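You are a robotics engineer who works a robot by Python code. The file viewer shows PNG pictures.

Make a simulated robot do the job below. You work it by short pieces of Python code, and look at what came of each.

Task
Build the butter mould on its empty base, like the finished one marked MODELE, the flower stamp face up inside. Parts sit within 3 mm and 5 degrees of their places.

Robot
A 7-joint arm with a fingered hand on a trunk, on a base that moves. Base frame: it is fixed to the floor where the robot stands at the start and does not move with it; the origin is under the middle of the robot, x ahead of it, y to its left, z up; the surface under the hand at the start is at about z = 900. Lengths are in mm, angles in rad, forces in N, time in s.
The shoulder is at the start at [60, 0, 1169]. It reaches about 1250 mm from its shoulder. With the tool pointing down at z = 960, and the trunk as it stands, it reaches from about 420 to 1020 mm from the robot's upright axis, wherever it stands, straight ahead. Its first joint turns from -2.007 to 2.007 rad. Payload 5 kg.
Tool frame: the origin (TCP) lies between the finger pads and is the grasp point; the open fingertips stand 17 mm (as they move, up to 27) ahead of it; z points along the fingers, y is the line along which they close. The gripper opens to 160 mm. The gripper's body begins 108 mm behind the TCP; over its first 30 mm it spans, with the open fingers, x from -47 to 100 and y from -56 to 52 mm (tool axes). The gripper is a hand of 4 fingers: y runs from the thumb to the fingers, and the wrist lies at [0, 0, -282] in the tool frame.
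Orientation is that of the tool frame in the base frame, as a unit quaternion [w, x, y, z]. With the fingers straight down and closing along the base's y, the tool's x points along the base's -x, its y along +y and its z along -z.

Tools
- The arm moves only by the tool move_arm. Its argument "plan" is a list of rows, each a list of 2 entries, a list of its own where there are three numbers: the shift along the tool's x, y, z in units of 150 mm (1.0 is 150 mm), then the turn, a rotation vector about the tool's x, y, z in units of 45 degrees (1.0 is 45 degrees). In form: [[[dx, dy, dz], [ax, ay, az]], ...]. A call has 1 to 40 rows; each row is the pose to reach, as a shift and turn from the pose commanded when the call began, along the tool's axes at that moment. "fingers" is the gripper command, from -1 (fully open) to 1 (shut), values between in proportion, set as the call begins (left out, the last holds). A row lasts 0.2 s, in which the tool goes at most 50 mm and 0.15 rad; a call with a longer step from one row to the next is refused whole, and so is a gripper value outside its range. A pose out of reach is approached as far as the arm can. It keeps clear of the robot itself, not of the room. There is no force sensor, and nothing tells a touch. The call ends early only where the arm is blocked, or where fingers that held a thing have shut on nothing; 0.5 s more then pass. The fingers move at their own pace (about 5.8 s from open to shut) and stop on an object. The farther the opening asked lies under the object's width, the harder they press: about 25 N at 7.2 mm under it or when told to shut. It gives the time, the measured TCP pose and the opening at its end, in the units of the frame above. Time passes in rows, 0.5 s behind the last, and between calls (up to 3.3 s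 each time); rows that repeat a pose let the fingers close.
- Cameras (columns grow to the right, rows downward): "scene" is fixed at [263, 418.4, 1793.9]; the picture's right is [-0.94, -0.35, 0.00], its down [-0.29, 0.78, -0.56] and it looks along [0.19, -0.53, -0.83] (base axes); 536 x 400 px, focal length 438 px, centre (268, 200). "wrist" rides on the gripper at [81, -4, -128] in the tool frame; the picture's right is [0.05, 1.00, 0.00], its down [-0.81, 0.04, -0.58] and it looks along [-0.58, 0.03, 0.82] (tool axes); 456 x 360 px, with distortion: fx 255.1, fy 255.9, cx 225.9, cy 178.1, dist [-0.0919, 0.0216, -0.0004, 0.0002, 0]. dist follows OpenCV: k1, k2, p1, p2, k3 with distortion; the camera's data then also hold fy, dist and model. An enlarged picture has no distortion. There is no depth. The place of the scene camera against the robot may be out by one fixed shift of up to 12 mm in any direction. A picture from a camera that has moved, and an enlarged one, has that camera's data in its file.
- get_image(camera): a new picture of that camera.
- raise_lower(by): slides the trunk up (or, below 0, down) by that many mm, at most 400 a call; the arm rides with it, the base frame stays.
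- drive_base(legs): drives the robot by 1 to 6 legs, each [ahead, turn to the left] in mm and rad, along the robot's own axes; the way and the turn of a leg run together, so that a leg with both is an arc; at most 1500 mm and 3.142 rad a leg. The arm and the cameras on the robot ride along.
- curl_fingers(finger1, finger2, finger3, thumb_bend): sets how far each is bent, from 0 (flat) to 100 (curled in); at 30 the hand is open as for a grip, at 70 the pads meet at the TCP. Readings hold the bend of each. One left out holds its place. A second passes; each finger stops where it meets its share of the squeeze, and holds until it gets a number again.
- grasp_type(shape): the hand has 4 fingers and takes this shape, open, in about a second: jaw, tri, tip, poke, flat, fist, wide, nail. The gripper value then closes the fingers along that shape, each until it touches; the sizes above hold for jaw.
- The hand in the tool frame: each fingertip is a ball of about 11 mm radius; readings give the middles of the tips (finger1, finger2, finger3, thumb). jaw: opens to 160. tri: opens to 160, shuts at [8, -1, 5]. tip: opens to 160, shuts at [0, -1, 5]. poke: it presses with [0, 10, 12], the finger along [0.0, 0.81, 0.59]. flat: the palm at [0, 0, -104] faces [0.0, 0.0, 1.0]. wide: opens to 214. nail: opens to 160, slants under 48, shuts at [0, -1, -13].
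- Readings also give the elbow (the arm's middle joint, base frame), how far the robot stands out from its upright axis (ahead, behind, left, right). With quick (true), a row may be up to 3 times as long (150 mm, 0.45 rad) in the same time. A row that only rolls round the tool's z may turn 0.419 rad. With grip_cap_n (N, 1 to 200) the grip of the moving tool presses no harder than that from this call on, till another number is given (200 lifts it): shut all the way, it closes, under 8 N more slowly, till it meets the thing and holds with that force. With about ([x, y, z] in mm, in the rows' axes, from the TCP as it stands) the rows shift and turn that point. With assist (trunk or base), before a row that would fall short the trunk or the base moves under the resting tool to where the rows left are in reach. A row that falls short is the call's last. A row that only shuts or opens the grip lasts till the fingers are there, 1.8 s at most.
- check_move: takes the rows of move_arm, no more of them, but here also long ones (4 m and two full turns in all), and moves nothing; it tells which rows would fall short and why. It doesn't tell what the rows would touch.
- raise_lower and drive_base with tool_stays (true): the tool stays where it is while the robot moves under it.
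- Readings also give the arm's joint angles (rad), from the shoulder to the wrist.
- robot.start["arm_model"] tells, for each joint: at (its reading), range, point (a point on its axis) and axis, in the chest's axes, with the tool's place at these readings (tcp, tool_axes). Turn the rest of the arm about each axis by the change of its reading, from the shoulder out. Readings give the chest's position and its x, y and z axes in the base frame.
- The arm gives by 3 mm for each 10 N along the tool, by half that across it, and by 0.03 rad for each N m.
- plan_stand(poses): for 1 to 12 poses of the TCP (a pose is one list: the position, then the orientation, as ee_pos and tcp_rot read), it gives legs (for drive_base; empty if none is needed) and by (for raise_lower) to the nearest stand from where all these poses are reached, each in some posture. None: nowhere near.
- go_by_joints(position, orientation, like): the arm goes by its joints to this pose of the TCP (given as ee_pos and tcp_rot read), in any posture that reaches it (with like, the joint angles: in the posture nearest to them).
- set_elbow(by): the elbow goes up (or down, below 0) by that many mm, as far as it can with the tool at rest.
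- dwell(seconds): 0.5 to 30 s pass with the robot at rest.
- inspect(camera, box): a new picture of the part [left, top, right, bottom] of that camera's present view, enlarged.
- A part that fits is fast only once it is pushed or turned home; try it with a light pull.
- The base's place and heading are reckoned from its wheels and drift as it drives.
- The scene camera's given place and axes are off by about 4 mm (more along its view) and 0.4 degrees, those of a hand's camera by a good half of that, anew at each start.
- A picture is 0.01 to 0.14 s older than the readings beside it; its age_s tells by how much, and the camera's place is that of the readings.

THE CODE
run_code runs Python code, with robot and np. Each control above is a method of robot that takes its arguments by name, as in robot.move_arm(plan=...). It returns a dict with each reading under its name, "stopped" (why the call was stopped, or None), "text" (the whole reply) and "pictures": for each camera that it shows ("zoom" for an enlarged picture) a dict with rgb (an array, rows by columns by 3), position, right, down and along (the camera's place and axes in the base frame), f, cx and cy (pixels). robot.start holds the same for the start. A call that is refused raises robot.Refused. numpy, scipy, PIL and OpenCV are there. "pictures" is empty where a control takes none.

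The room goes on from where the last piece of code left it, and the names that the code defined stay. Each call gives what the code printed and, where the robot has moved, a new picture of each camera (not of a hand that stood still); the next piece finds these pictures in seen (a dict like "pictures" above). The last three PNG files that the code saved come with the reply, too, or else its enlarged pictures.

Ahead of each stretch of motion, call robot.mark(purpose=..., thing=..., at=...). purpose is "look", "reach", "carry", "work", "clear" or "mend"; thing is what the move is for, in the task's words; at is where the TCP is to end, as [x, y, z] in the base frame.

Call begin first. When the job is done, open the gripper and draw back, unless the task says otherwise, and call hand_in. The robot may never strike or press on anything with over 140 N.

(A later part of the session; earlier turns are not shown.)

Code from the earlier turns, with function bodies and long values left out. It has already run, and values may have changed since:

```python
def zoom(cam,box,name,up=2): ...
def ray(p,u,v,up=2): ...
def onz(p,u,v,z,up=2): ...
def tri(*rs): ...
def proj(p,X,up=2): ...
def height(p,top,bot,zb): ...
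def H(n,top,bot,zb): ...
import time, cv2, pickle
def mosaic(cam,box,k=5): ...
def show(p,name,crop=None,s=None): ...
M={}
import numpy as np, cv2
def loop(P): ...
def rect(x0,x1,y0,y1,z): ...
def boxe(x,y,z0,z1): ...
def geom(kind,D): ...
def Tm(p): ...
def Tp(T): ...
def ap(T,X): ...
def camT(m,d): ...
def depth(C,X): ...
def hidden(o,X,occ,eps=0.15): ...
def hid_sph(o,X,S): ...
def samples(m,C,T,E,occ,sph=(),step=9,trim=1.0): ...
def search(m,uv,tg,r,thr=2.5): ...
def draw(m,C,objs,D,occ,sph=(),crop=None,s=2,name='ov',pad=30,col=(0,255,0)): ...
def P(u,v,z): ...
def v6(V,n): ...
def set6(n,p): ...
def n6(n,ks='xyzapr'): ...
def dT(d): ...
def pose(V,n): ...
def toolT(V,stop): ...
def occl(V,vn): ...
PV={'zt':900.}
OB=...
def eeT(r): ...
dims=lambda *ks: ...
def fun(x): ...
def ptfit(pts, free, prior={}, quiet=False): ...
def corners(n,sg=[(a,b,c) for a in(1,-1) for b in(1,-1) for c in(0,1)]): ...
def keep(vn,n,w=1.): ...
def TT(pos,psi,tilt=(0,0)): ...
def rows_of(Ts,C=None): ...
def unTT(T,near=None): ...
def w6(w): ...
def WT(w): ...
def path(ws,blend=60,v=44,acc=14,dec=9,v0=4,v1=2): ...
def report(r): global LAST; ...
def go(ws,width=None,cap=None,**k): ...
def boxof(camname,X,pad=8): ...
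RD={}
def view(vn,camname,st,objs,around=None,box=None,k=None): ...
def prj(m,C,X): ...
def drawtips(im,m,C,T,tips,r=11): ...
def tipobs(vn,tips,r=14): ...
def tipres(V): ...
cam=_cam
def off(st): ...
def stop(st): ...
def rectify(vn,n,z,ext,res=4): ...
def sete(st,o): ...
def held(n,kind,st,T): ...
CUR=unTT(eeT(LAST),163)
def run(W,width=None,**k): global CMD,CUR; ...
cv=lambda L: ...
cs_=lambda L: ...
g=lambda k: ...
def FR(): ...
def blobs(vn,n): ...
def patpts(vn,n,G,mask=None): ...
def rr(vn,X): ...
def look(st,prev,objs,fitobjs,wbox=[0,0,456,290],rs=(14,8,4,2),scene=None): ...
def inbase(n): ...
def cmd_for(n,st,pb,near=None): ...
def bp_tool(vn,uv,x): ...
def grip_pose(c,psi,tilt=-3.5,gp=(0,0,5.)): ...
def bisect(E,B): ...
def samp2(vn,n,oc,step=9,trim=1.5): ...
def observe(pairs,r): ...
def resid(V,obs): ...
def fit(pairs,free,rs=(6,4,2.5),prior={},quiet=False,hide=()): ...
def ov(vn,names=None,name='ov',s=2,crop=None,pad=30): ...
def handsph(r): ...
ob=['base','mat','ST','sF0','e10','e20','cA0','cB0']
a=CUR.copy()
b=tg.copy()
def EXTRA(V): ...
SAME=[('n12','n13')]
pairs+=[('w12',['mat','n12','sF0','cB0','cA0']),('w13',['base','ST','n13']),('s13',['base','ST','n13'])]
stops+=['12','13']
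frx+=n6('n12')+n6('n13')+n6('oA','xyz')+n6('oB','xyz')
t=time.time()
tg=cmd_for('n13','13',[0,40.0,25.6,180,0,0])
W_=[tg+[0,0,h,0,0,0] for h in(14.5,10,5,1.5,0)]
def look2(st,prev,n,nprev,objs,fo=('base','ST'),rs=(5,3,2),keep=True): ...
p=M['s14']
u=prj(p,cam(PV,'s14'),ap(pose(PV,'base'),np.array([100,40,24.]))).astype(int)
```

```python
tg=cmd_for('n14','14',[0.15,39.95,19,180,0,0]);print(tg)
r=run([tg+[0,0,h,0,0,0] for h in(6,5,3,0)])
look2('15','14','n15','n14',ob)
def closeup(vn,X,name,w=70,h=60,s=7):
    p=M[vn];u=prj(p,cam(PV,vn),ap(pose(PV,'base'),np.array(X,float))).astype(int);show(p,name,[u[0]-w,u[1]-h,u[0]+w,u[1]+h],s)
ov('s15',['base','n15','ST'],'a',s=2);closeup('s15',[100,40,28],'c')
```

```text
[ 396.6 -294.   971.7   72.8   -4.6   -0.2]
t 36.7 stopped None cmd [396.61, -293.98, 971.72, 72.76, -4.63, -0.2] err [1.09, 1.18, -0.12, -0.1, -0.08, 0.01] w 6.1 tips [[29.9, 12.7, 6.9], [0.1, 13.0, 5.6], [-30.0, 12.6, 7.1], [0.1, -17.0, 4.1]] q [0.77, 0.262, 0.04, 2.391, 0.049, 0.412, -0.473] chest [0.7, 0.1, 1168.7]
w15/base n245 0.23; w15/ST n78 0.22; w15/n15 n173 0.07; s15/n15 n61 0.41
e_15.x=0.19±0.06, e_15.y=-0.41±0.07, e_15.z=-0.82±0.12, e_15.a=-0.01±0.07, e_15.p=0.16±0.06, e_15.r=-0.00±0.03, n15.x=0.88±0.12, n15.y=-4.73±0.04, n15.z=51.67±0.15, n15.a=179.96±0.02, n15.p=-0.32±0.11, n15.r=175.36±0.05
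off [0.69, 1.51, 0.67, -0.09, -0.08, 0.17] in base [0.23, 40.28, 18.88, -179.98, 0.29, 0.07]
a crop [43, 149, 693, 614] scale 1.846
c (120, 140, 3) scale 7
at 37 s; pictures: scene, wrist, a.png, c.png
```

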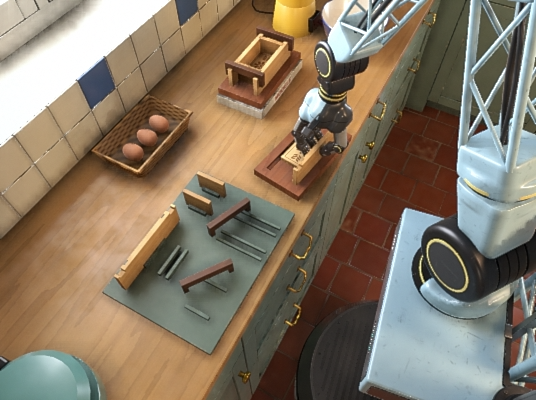

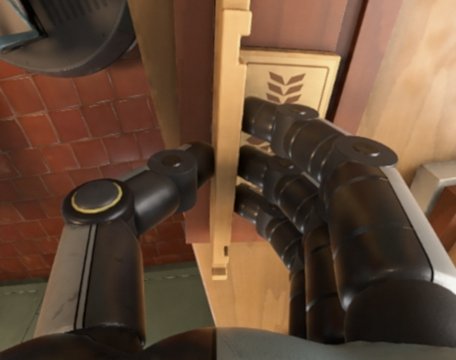

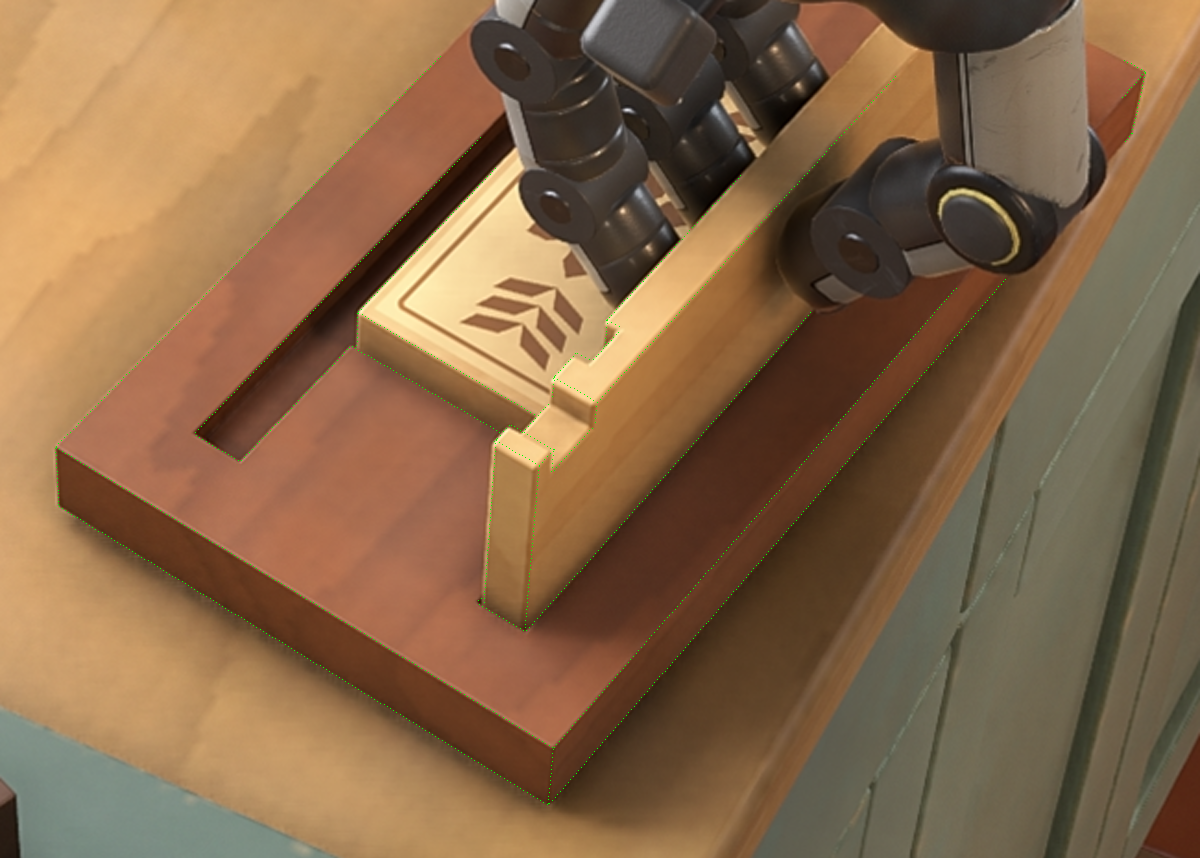

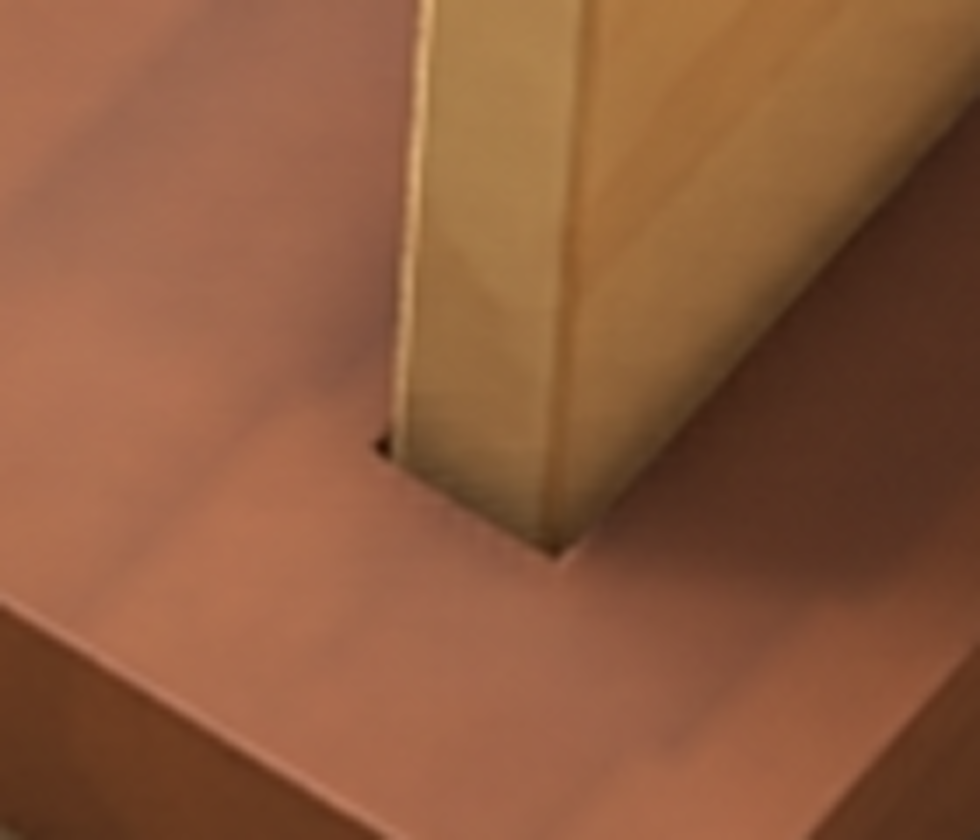

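```python
tg=cmd_for('n15','15',[0.1,39.95,14.6,180,0,0]);print(tg)
robot.mark(purpose='work',thing='long side of the butter mould',at=tg[:3].round().tolist())
r=run([tg+[0,0,h,0,0,0] for h in(1.8,0)])
look2('16','15','n16','n15',ob,keep=False)
ov('s16',['base','n16','ST'],'a',s=2)
```

```text
[ 397.  -294.   967.4   72.7   -4.6   -0.5]
t 37.3 stopped None cmd [397.02, -293.98, 967.44, 72.75, -4.56, -0.48] err [0.58, 1.18, 1.16, -0.09, -0.33, 0.16] w 6.2 tips [[29.9, 12.7, 6.9], [0.1, 13.0, 5.6], [-30.0, 12.6, 7.1], [0.1, -17.0, 4.1]] q [0.77, 0.267, 0.04, 2.391, 0.051, 0.407, -0.473] chest [-0.4, 0.4, 1168.1]
w16/base n171 0.27; w16/ST n79 0.24; w16/n16 n108 0.20; s16/n16 n43 0.36
e_16.x=-0.10±0.10, e_16.y=-0.26±0.10, e_16.z=1.33±0.19, e_16.a=0.01±0.12, e_16.p=0.06±0.13, e_16.r=0.00±0.03, n16.x=1.89±0.45, n16.y=-5.01±0.17, n16.z=50.13±0.49, n16.a=179.93±0.04, n16.p=-1.04±0.22, n16.r=175.14±0.17
off [0.41, 1.12, -0.18, -0.09, -0.32, 0.22] in base [0.71, 40.31, 15.25, -179.9, 0.76, 0.01]
a crop [43, 150, 693, 614] scale 1.846
at 37 s; pictures: scene, wrist, a.png
```

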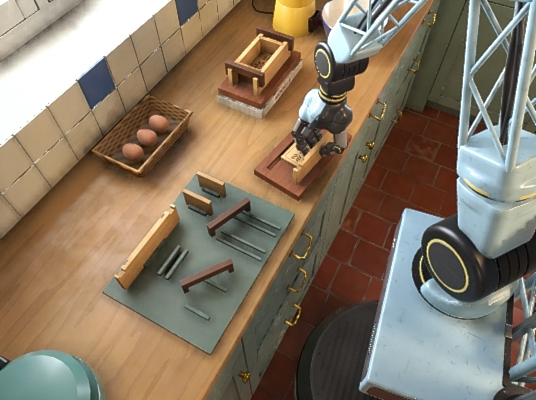

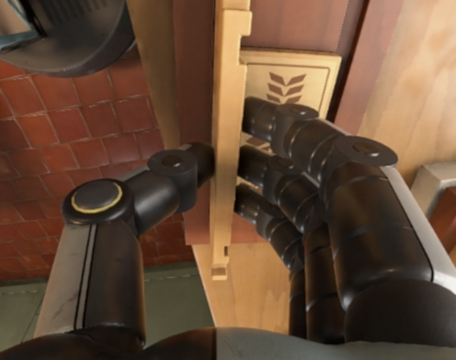

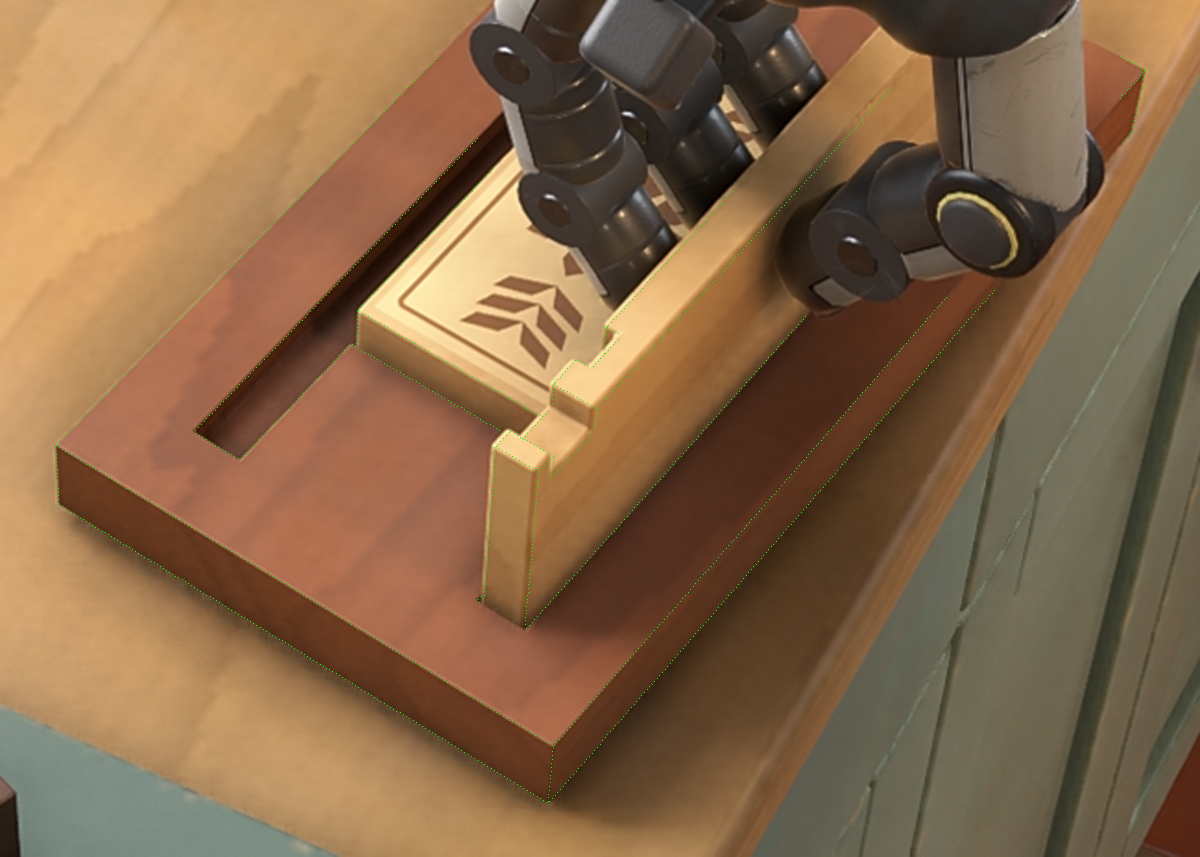

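```python
robot.mark(purpose='clear',thing='long side of the butter mould',at=CUR[:3].round().tolist())
r=run([CUR+[0,0,.8,0,0,0]]*2,width=26)
o=np.array([1.2,1.5,.2,0,0.1,-0.15])
c=ap(pose(PV,'sF0'),np.array([0,0,PV['side.H']-15]))
gF=grip_pose(c,PV['sF0.a']+180,-4.5,(0,-.7,5.));tg=gF-o+[0,0,42,0,0,0]
robot.mark(purpose='reach',thing='second long side of the butter mould',at=gF[:3].round().tolist())
a=CUR.copy();a[2]=1040;b=tg.copy();b[2]=1040
r=go([a,b,tg],blend=[36,36],v=42,acc=10,v0=6)
OB['SN']=('side','base');set6('SN',[0,40,15.9,180,0,0])
ob=['base','mat','ST','SN','e10','e20','cA0','cB0']
stop('17');sete('17',o)
view('w17','wrist','17',ob+['sF0'],box=[0,0,456,300]);view('s17','scene','17',ob,around=['base','SN'])
fit([('w17',['mat','sF0','cB0'])],n6('e_17'),rs=(10,5,2));print(np.round(off('17'),2).tolist())
fit([('s17',['SN'])],n6('SN'),rs=(5,3,2),prior={'SN.x':(0,.3),'SN.y':(40,.3)})
ov('s17',['base','SN','ST'],'a',s=2);ov('w17',None,'b',s=1)
```

```text
t 38.9 stopped None cmd [397.02, -293.98, 968.24, 72.75, -4.56, -0.48] err [0.78, 2.08, 0.66, 0.07, -0.14, 0.29] w 26.5 tips [[30.3, 24.0, 5.9], [-0.5, 22.5, 5.8], [-29.8, 24.3, 6.9], [-0.5, -25.2, 4.2]] q [0.77, 0.271, 0.04, 2.393, 0.049, 0.403, -0.473] chest [-0.1, 0.2, 1167.9]
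18 rows
t 43.0 stopped None cmd [675.19, 84.23, 1001.52, 81.51, -4.6, 0.15] err [2.51, 1.17, 0.88, -0.03, -0.11, -0.12] w 26.2 tips [[30.4, 24.3, 7.3], [-0.5, 22.5, 5.8], [-29.8, 24.3, 6.9], [-0.5, -25.2, 4.2]] q [0.04, 0.469, 0.234, 1.95, -0.215, 0.665, 0.478] chest [-0.1, 0.4, 1167.6]
w17/mat n116 0.24; w17/sF0 n160 0.14; w17/cB0 n175 0.36
e_17.x=0.56±0.09, e_17.y=-0.91±0.04, e_17.z=0.41±0.12, e_17.a=-0.05±0.03, e_17.p=-0.11±0.04, e_17.r=0.10±0.02
[1.73, 1.86, 0.4, -0.14, -0.16, -0.22]
s17/SN n108 0.26
SN.x=0.11±0.28, SN.y=39.80±0.24, SN.z=16.36±0.47, SN.a=179.91±0.08, SN.p=0.04±0.21, SN.r=-0.23±0.30
a crop [43, 23, 693, 614] scale 1.846
b crop [0, 0, 925, 990] scale 1
at 43 s; pictures: scene, wrist, a.png, b.png
```

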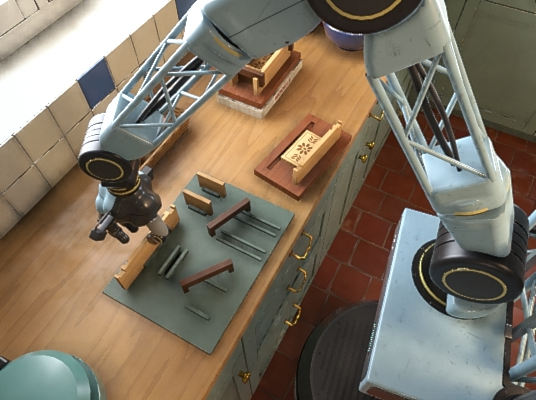

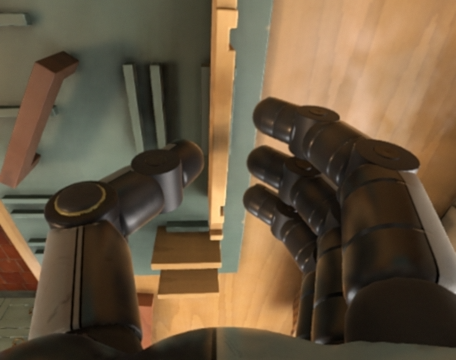

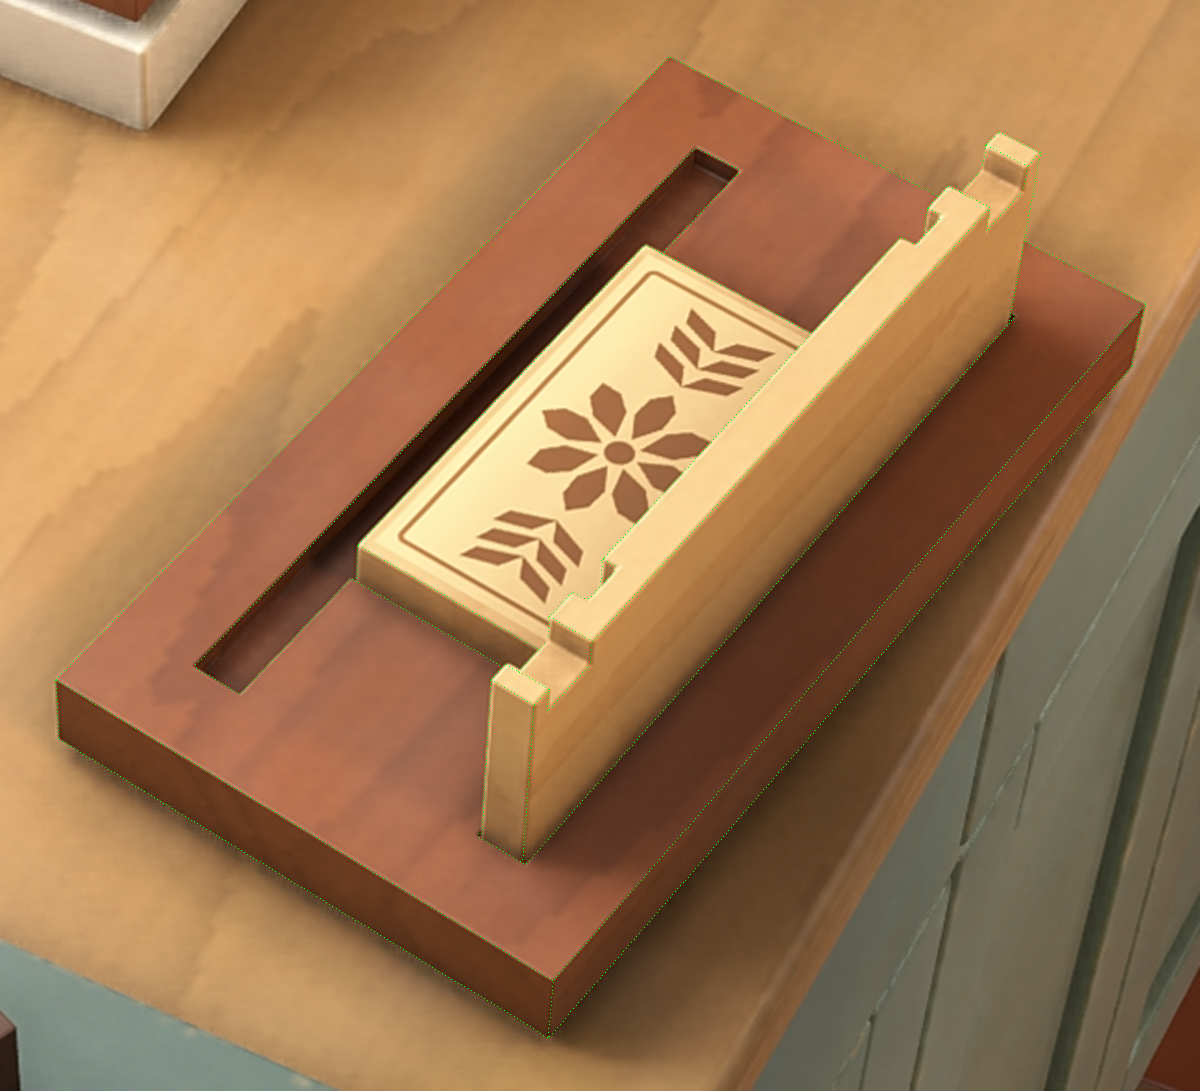

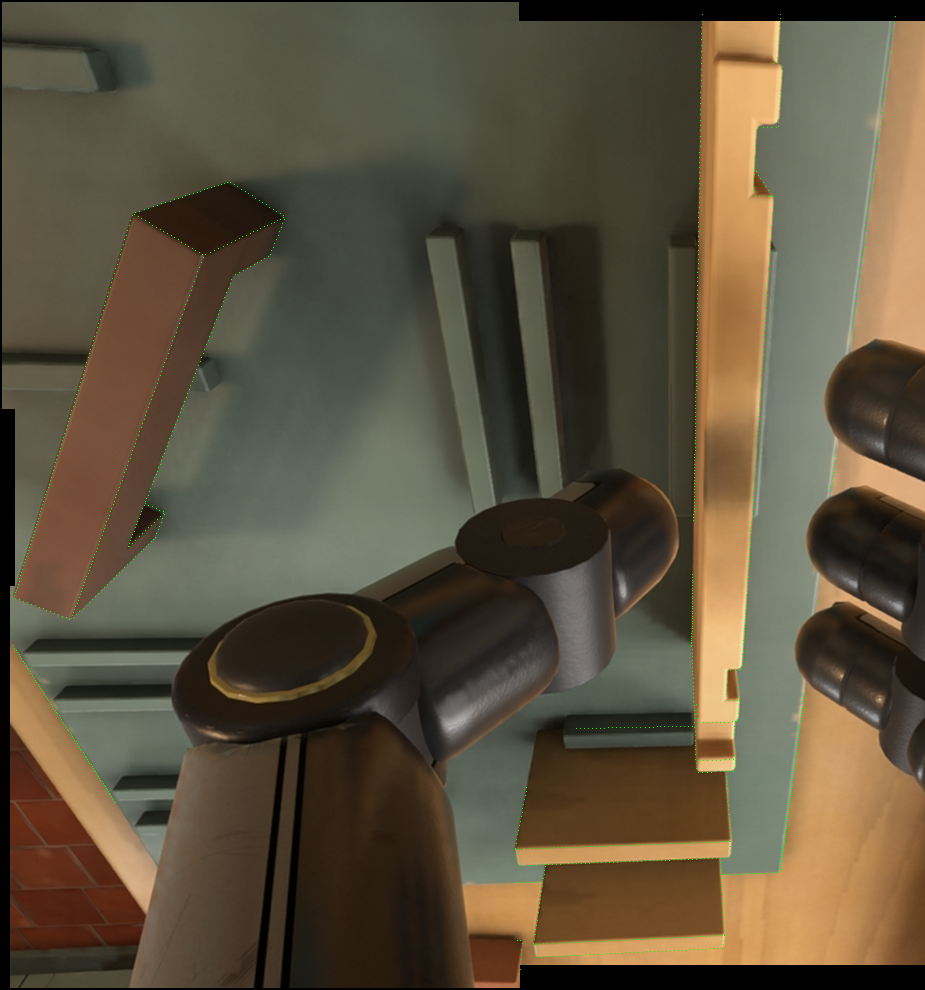

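```python
tg=gF-off('17')
r=go([tg],width=21,v=15,dec=4,acc=6)
r=run([CUR.copy()]*2,width=0,grip_cap_n=20)
stop('18');sete('18',off('17'))
held('n18','side','18',np.linalg.inv(toolT(PV,'18'))@pose(PV,'sF0'))
look('18','17',ob+['n18'],['mat','cB0','e10'],rs=(6,3,2),wbox=[0,0,456,300])
fit([('w18',['n18'])],n6('n18'),rs=(10,5,2))
print(np.round(Tp(pose(PV,'n18')),2),Tp(pose(PV,'sF0')))
assert 4<r['grip_width']<13
tg=cmd_for('n18','18',[0,-40.3,42,0,0,0],near=252);print(tg)
a=CUR.copy();a[2]=1066;b=tg.copy();b[2]=1062
a1=CUR+[0,0,40,0,0,0]
W_=path([a,b,tg],blend=[35,25],v=42,acc=8,v0=3,dec=7);print(len(W_))
print(robot.check_move(plan=rows_of([WT(w) for w in W_]))['text'])
```

```text
6 rows
t 44.4 stopped None cmd [674.66, 83.87, 959.32, 81.64, -4.34, 0.22] err [1.34, 0.73, 1.78, -0.17, -0.37, -0.2] w 21.4 tips [[29.5, 20.5, 5.7], [-0.3, 21.1, 5.8], [-30.2, 21.2, 6.4], [0.2, -23.4, 4.2]] q [0.021, 0.529, 0.209, 1.969, -0.237, 0.588, 0.499] chest [-0.1, 0.3, 1167.6]
t 46.0 stopped None cmd [674.66, 83.87, 959.32, 81.64, -4.34, 0.22] err [1.34, 0.63, 1.68, -0.17, -0.37, -0.2] w 8.9 tips [[29.6, 15.9, 6.1], [0.1, 15.1, 6.1], [-29.9, 15.1, 6.3], [0.0, -14.6, 2.7]] q [0.021, 0.529, 0.209, 1.969, -0.237, 0.586, 0.499] chest [0.0, 0.4, 1167.6]
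w18/mat n107 0.18; w18/cB0 n108 0.33; w18/e10 n10 0.86
e_18.x=1.46±0.07, e_18.y=-0.05±0.09, e_18.z=1.77±0.13, e_18.a=-0.02±0.06, e_18.p=-0.11±0.05, e_18.r=0.11±0.02
off [1.65, 2.06, -0.09, -0.28, -0.39, -0.3]
w18/n18 n195 0.14
n18.x=-0.76±0.50, n18.y=-4.83±0.18, n18.z=52.45±0.62, n18.a=179.85±0.04, n18.p=-0.11±0.35, n18.r=172.93±0.16
[675.7  85.2 906.6 -98.5   0.   -2.3] [676.1  85.8 907.  -98.5   0.    0. ]
[ 473.7 -319.1  996.4  252.8   -6.7    0.2]
33
every row is in reach
fingertips at the last pose, as now bent (base frame): [[451.0, -342.0, 993.0], [460.0, -313.0, 993.0], [469.0, -285.0, 993.0], [489.0, -322.0, 993.0]]
at 46 s; pictures: scene, wrist, 362_zoom.png, 363_zoom.png, 364_zoom.png
```

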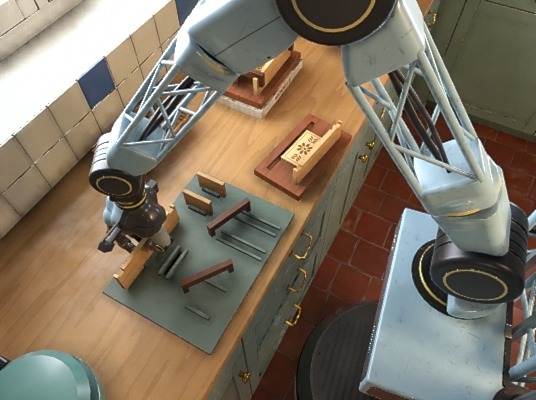

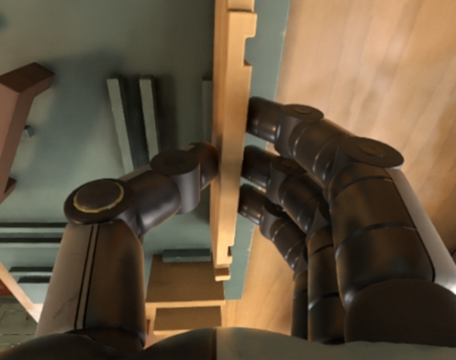

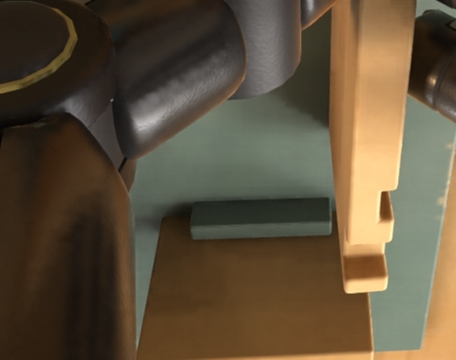

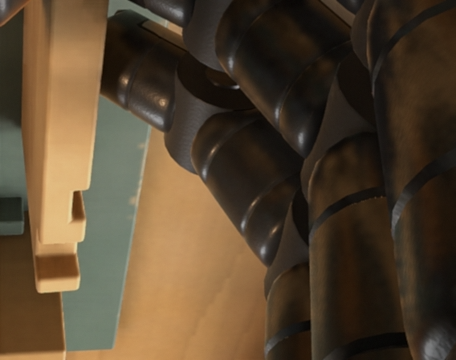

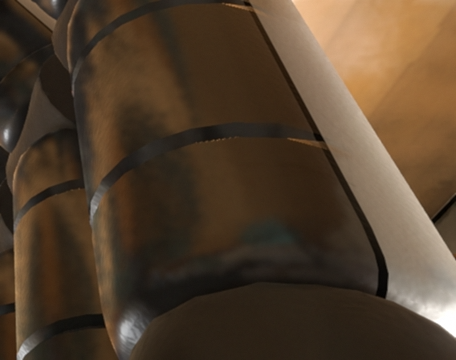

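```python
robot.mark(purpose='carry',thing='second long side of the butter mould',at=(tg[:3]-[0,0,26]).round().tolist())
r=run(W_)
assert not r['stopped']
look2('19','13','n19','n18',ob,fo=('base','ST','SN'),rs=(11,6,3,2))
ov('s19',['base','n19','ST','SN'],'a',s=2);ov('w19',None,'b',s=1.5)
```

```text
t 52.9 stopped None cmd [473.66, -319.06, 996.35, 252.83, -6.67, 0.21] err [2.24, 1.76, 1.25, -0.35, 0.1, 0.23] w 8.9 tips [[29.6, 15.9, 6.1], [0.1, 15.1, 6.1], [-29.9, 15.1, 6.3], [-0.2, -14.3, 3.0]] q [1.405, 0.607, 0.974, 2.075, -0.661, 0.941, -2.868] chest [-0.1, -0.0, 1167.8]
w19/base n129 0.37; w19/ST n63 1.15; w19/SN n62 0.32; w19/n19 n241 0.24; s19/n19 n94 0.29
e_19.x=0.44±0.10, e_19.y=0.38±0.12, e_19.z=0.39±0.09, e_19.a=-0.10±0.10, e_19.p=-0.04±0.06, e_19.r=-0.09±0.04, n19.x=-0.58±0.13, n19.y=-4.68±0.04, n19.z=52.51±0.13, n19.a=179.78±0.02, n19.p=-0.08±0.11, n19.r=173.35±0.05
off [1.71, 1.47, 0.9, -0.26, -0.01, 0.19] in base [-1.18, -40.73, 42.94, 0.11, 0.44, 0.04]
a crop [43, 143, 693, 698] scale 1.846
b crop [500, 0, 1294, 990] scale 1.212
at 53 s; pictures: scene, wrist, a.png, b.png
```

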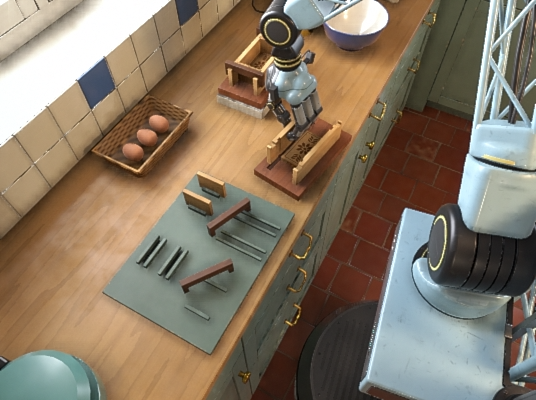

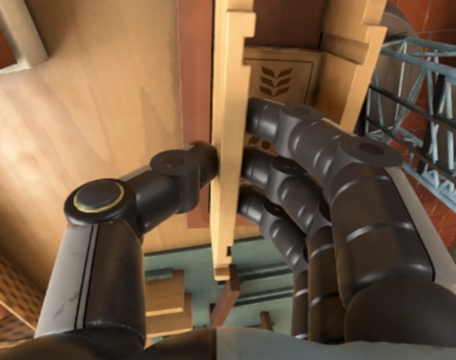

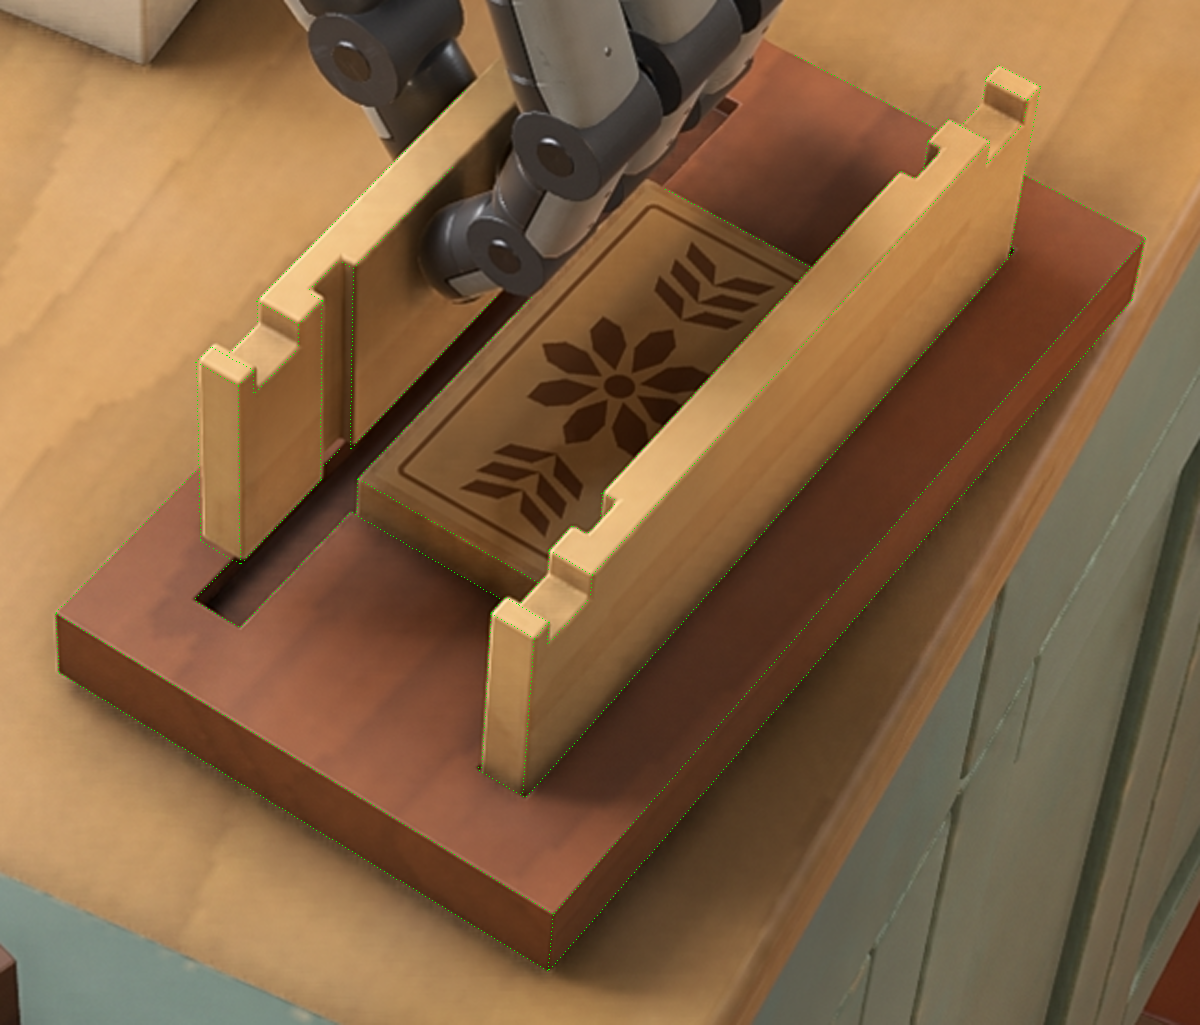

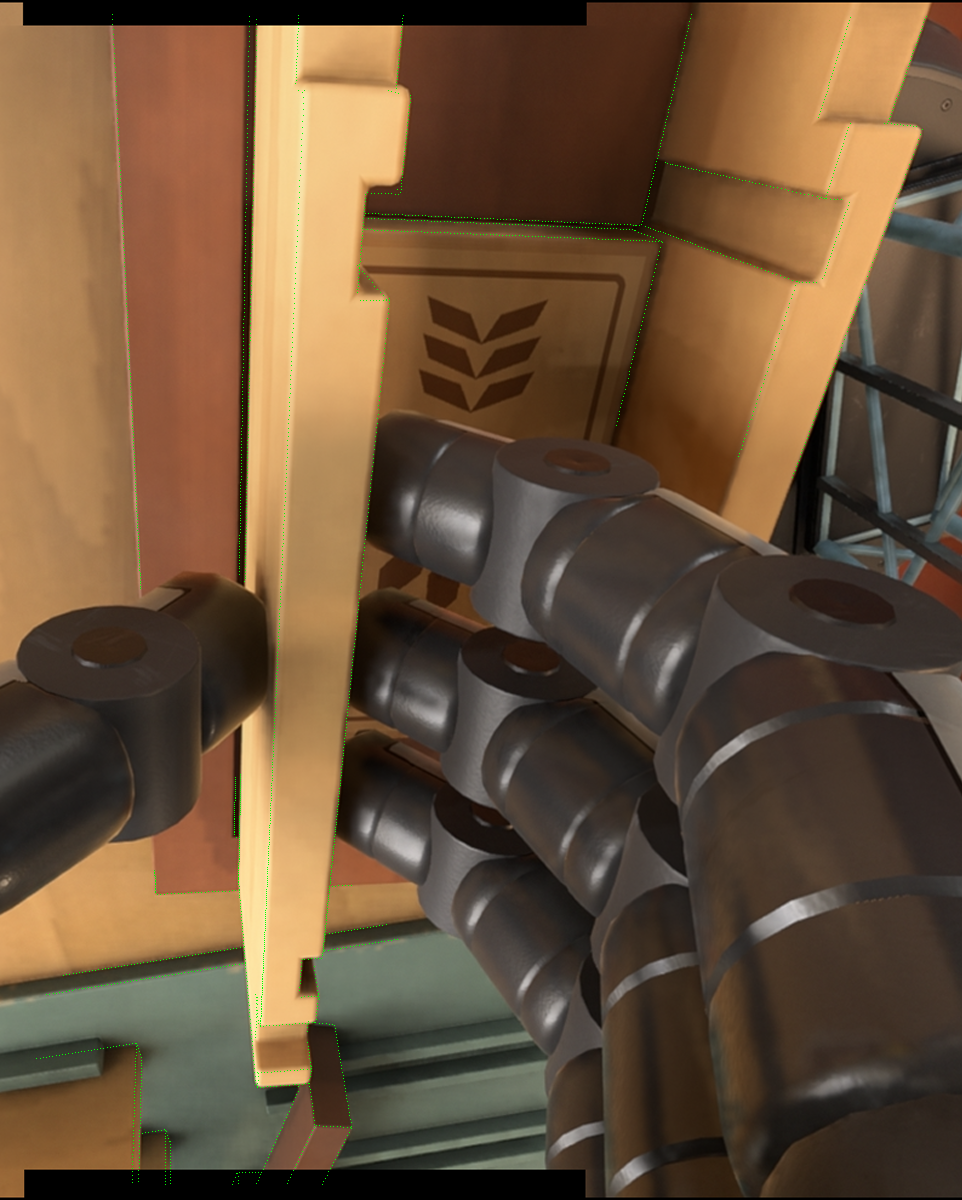

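```python
def observe(pairs,r):
    obs=[]
    for vn,names in pairs:
        m=M[vn];oc=occl(PV,vn)
        for n in names:
            S=samp2(vn,n,oc,3,1.0)
            if S is None or not len(S[0]): continue
            E=geom(OB[n][0],PV)[0];ln=np.linalg.norm(E[:,1]-E[:,0],axis=1)[S[0]];k=(ln<16)|(np.arange(len(ln))%3==0)
            idx,ts,uv,tg,dv,w=[x[k] for x in S]
            if not len(idx): continue
            q,nn,ok,g=search(m,uv,tg,r)
            w=w*np.clip(g/10,.4,1)
            if ok.sum(): obs.append((vn,n,idx[ok],ts[ok],q[ok],nn[ok],dv[ok],w[ok]))
    return obs
fit([('w19',['n19']),('s19',['n19'])],n6('n19'),rs=(8,5,3,2));print(inbase('n19'))
fit([('w18',['n18'])],n6('n18'),rs=(8,5,3,2))
pairs+=[('w17',['mat','sF0','cB0','e10','e20']),('s17',['base','ST','SN']),('w19',['base','ST','SN','n19','mat']),('s19',['n19','SN'])];stops+=['17','19'];frx+=n6('n19')+n6('SN','xyzar')
PV['SN.p']=0
t=time.time();fit(pairs,FR(),rs=(4,2),hide=('e_','m','c','stB','o'));print(time.time()-t,v6(PV,'cs'),v6(PV,'cw'),PV['mat.H'])
print(inbase('n19'),off('19'))
ov('s19',['base','n19'],'a',s=6,crop=[130,250,280,500]);ov('w19',None,'b',s=4,crop=[680,0,900,290])
```

```text
w19/n19 n357 0.25; s19/n19 n158 0.45
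n19.x=0.12±0.15, n19.y=-4.67±0.04, n19.z=52.24±0.18, n19.a=179.77±0.02, n19.p=0.01±0.12, n19.r=173.37±0.05
[-1.87, -40.75, 43.21, 0.1, 0.36, 0.06]
w18/n18 n362 0.15
n18.x=-0.37±0.23, n18.y=-4.79±0.07, n18.z=52.43±0.32, n18.a=179.86±0.02, n18.p=0.10±0.20, n18.r=172.97±0.08
s0_base/base n500 0.14; s0_parts/mat n515 0.25; s0_parts/stamp0 n148 0.41; s0_parts/sN0 n312 0.25; s0_parts/sF0 n312 0.22; s0_parts/e10 n95 0.17; s0_parts/e20 n92 0.14; s0_parts/cA0 n156 0.37; s0_parts/cB0 n162 0.32; s0_model/mb n214 0.21; s0_model/ms1 n122 0.13; s0_model/ms2 n111 0.13; s0_model/me1 n23 0.12; s0_model/me2 n39 0.52; s0_model/mc1 n120 0.32; s0_model/mc2 n109 0.20; w0/base n418 0.18; w0/mat n39 0.15; w0/mb n221 0.14; w0/ms1 n158 0.29; w0/ms2 n161 0.24; w0/me1 n38 0.13; w0/me2 n43 0.09; w0/mc1 n118 0.49; w0/mc2 n63 0.20; w1/mat n149 0.18; w1/stamp0 n126 0.27; w1/sN0 n182 0.23; w1/sF0 n234 0.25; w1/cB0 n120 0.19; w2/mat n113 0.21; w2/stamp0 n227 0.17; w2/sN0 n99 0.05; w2/sF0 n132 0.21; w3/mat n99 0.23; w3/stamp0 n267 0.31; w3/sF0 n67 0.23; w5/base n555 0.17; w5/stB n174 0.30; w5/mat n55 0.50; s5/base n351 0.13; s5/stB n112 0.47; w6/base n524 0.21; w6/stB n268 0.24; w9/base n610 0.15; w9/ST n207 0.16; s9/ST n36 0.20; w10/mat n111 0.17; w10/sN0 n275 0.14; w10/sF0 n126 0.08; w10/cB0 n141 0.25; w10/cA0 n123 0.33; w10/e10 n64 0.42; w10/e20 n57 0.42; w11/mat n34 0.19; w11/sN0 n306 0.16; w11/sF0 n150 0.15; w11/cB0 n134 0.22; w11/cA0 n116 0.19; w12/mat n37 0.10; w12/n12 n296 0.10; w12/sF0 n151 0.12; w12/cB0 n131 0.16; w12/cA0 n102 0.19; w13/base n211 0.46; w13/ST n50 0.83; w13/n13 n272 0.15; s13/base n306 0.14; s13/ST n29 0.25; s13/n13 n171 0.31; w17/mat n110 0.16; w17/sF0 n253 0.11; w17/cB0 n241 0.23; w17/e10 n67 0.58; w17/e20 n56 0.43; s17/base n394 0.16; s17/ST n54 0.24; s17/SN n217 0.42; w19/base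 n159 0.47; w19/ST n46 0.82; w19/SN n110 0.27; w19/n19 n381 0.25; w19/mat n43 0.10; s19/n19 n155 0.29; s19/SN n218 0.34
tipR=0.01±0.25, zt=899.16±0.63, base.x=435.78±0.38, base.y=-303.67±0.37, base.a=72.72±0.03, stamp0.x=647.21±0.38, stamp0.y=265.88±0.38, stamp0.a=-12.17±0.05, sN0.x=616.78±0.35, sN0.y=94.67±0.35, sN0.a=-98.47±0.03, sF0.x=676.22±0.36, sF0.y=85.78±0.36, sF0.a=-98.48±0.03, e10.x=624.30±0.36, e10.y=-58.12±0.37, e10.a=-8.49±0.18, e20.x=615.36±0.36, e20.y=-117.47±0.37, e20.a=-8.54±0.22, base.z=2.72±0.16, base.L=249.86±0.16, base.W=139.79±0.09, base.H=22.73±0.16, base.sl=102.50±0.08, base.si=33.43±0.05, base.so=46.52±0.04, base.rl=59.71±0.07, base.rd=2.81±0.12, side.L=204.10±0.13, side.W=12.14±0.03, side.H=62.28±0.13, side.g0=60.08±0.07, side.g1=71.22±0.06, side.gd=3.99±0.02, side.n0=80.32±0.06, side.n1=95.76±0.07, side.nd=8.00±0.04, end.L=74.26±0.16, end.W=10.00±0.17, end.H=56.24±0.18, stamp.L=117.66±0.13, stamp.W=65.43±0.13, stamp.H=14.32±0.14, base.R=0.58±0.14, side.R=1.39±0.08, end.R=1.06±0.26, stamp.R=0.49±0.23, ST.x=0.04±0.07, ST.y=0.09±0.05, ST.z=20.17±0.16, ST.a=0.07±0.05, n12.x=0.66±0.23, n12.y=-4.16±0.13, n12.z=51.81±0.57, n12.a=-180.03±0.05, n12.p=-0.18±0.13, n12.r=176.87±0.07, n13.x=0.66±0.22, n13.y=-4.63±0.13, n13.z=51.65±0.56, n13.a=-180.02±0.05, n13.p=-0.13±0.11, n13.r=175.42±0.07, n19.x=0.30±0.21, n19.y=-4.60±0.13, n19.z=51.43±0.55, n19.a=179.77±0.05, n19.p=-0.30±0.13, n19.r=173.48±0.07, SN.x=-0.14±0.09, SN.y=39.45±0.18, SN.z=16.59±0.17, SN.a=179.89±0.04, SN.r=0.26±0.19
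77.223393201828 [ -3.3   1.3 -12.   -0.1  -0.3   0.4] [ 0.6 -2.4  0.1 -0.1 -0.1 -0.2] 8.179523664080095
[-2.17, -40.32, 43.5, -0.0, 0.53, 0.11] [ 1.5  1.4  0.6 -0.4  0.   0.1]
a crop [130, 250, 280, 500] scale 4.8
b crop [680, 0, 900, 290] scale 4
at 53 s; pictures: a.png, b.png
```

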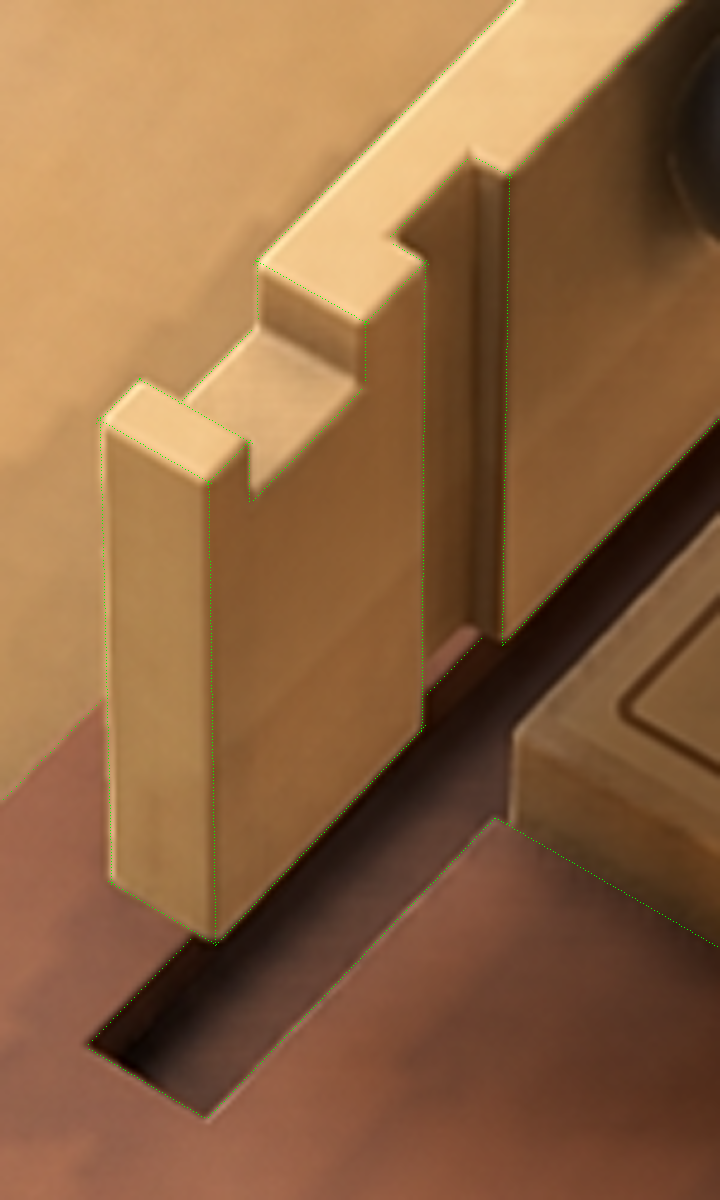

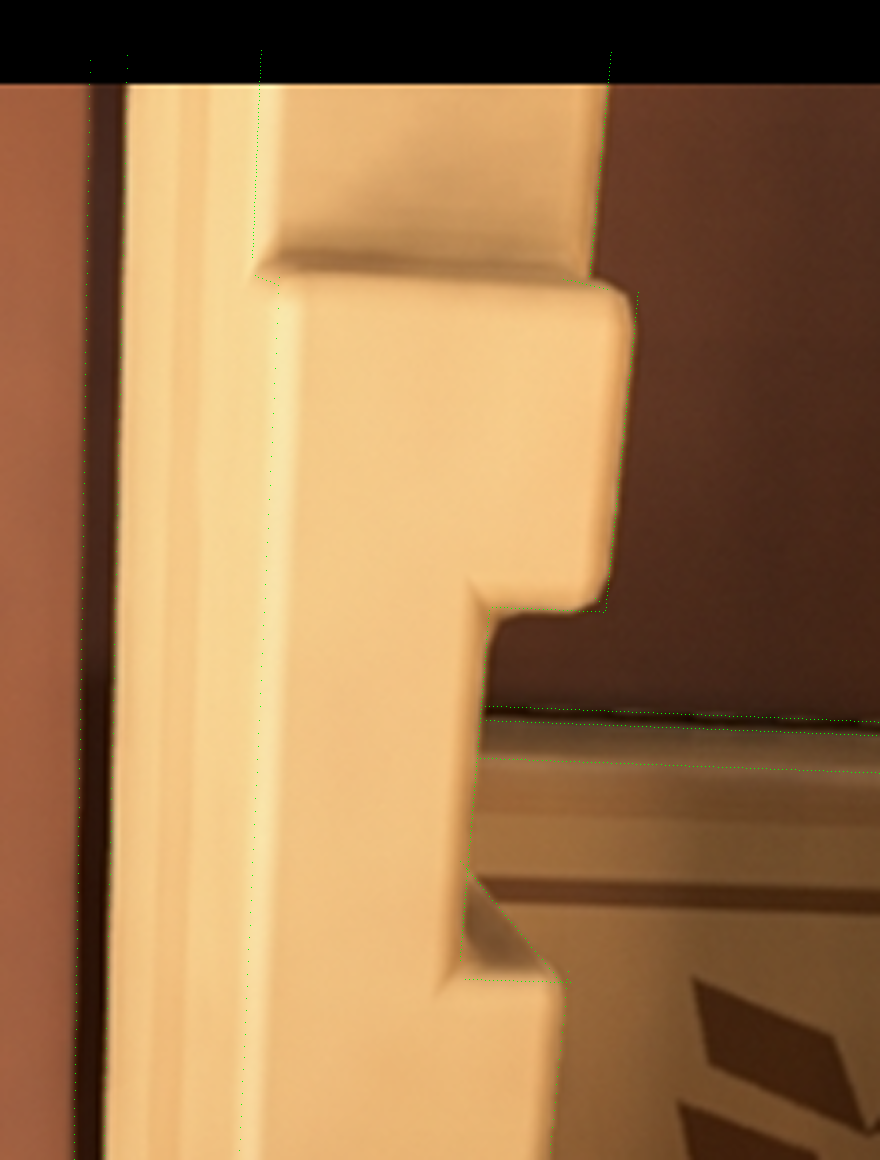

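```python
tg=cmd_for('n19','19',[0,-40.0,25.4,0,0,0]);print(tg)
W_=[tg+[0,0,h,0,0,0] for h in(14,9.5,4.5,1.3,0)];W_[0]=W_[0]*.7+(CUR*.3)
r=run(W_)
look2('20','19','n20','n19',ob,fo=('base','ST','SN'))
ov('w20',None,'b',s=2,crop=[560,0,1260,600]);closeup('s20',[100,-40,28],'c')
```

```text
[ 473.8 -317.3  978.3  252.9   -6.6   -0.3]
t 54.2 stopped None cmd [473.75, -317.31, 978.25, 252.86, -6.56, -0.32] err [1.75, 1.31, 1.05, -0.29, 0.26, 0.39] w 8.9 tips [[29.6, 15.9, 6.1], [0.1, 15.1, 6.1], [-29.9, 15.1, 6.3], [-0.2, -14.3, 3.0]] q [1.429, 0.665, 1.012, 2.089, -0.738, 0.935, -2.803] chest [-0.1, 0.2, 1167.7]
w20/base n178 0.36; w20/ST n79 0.89; w20/SN n126 0.22; w20/n20 n387 0.25; s20/n20 n143 0.46
e_20.x=0.15±0.05, e_20.y=0.22±0.10, e_20.z=0.01±0.06, e_20.a=0.10±0.10, e_20.p=0.11±0.04, e_20.r=0.01±0.03, n20.x=0.25±0.09, n20.y=-4.60±0.04, n20.z=51.53±0.11, n20.a=179.77±0.02, n20.p=-0.30±0.07, n20.r=173.47±0.05
off [1.49, 1.23, 1.06, -0.3, 0.35, 0.5] in base [-0.53, -40.37, 25.71, 0.12, 0.45, -0.32]
b crop [560, 0, 1260, 600] scale 1.714
c (120, 140, 3) scale 7
at 54 s; pictures: scene, wrist, b.png, c.png
```

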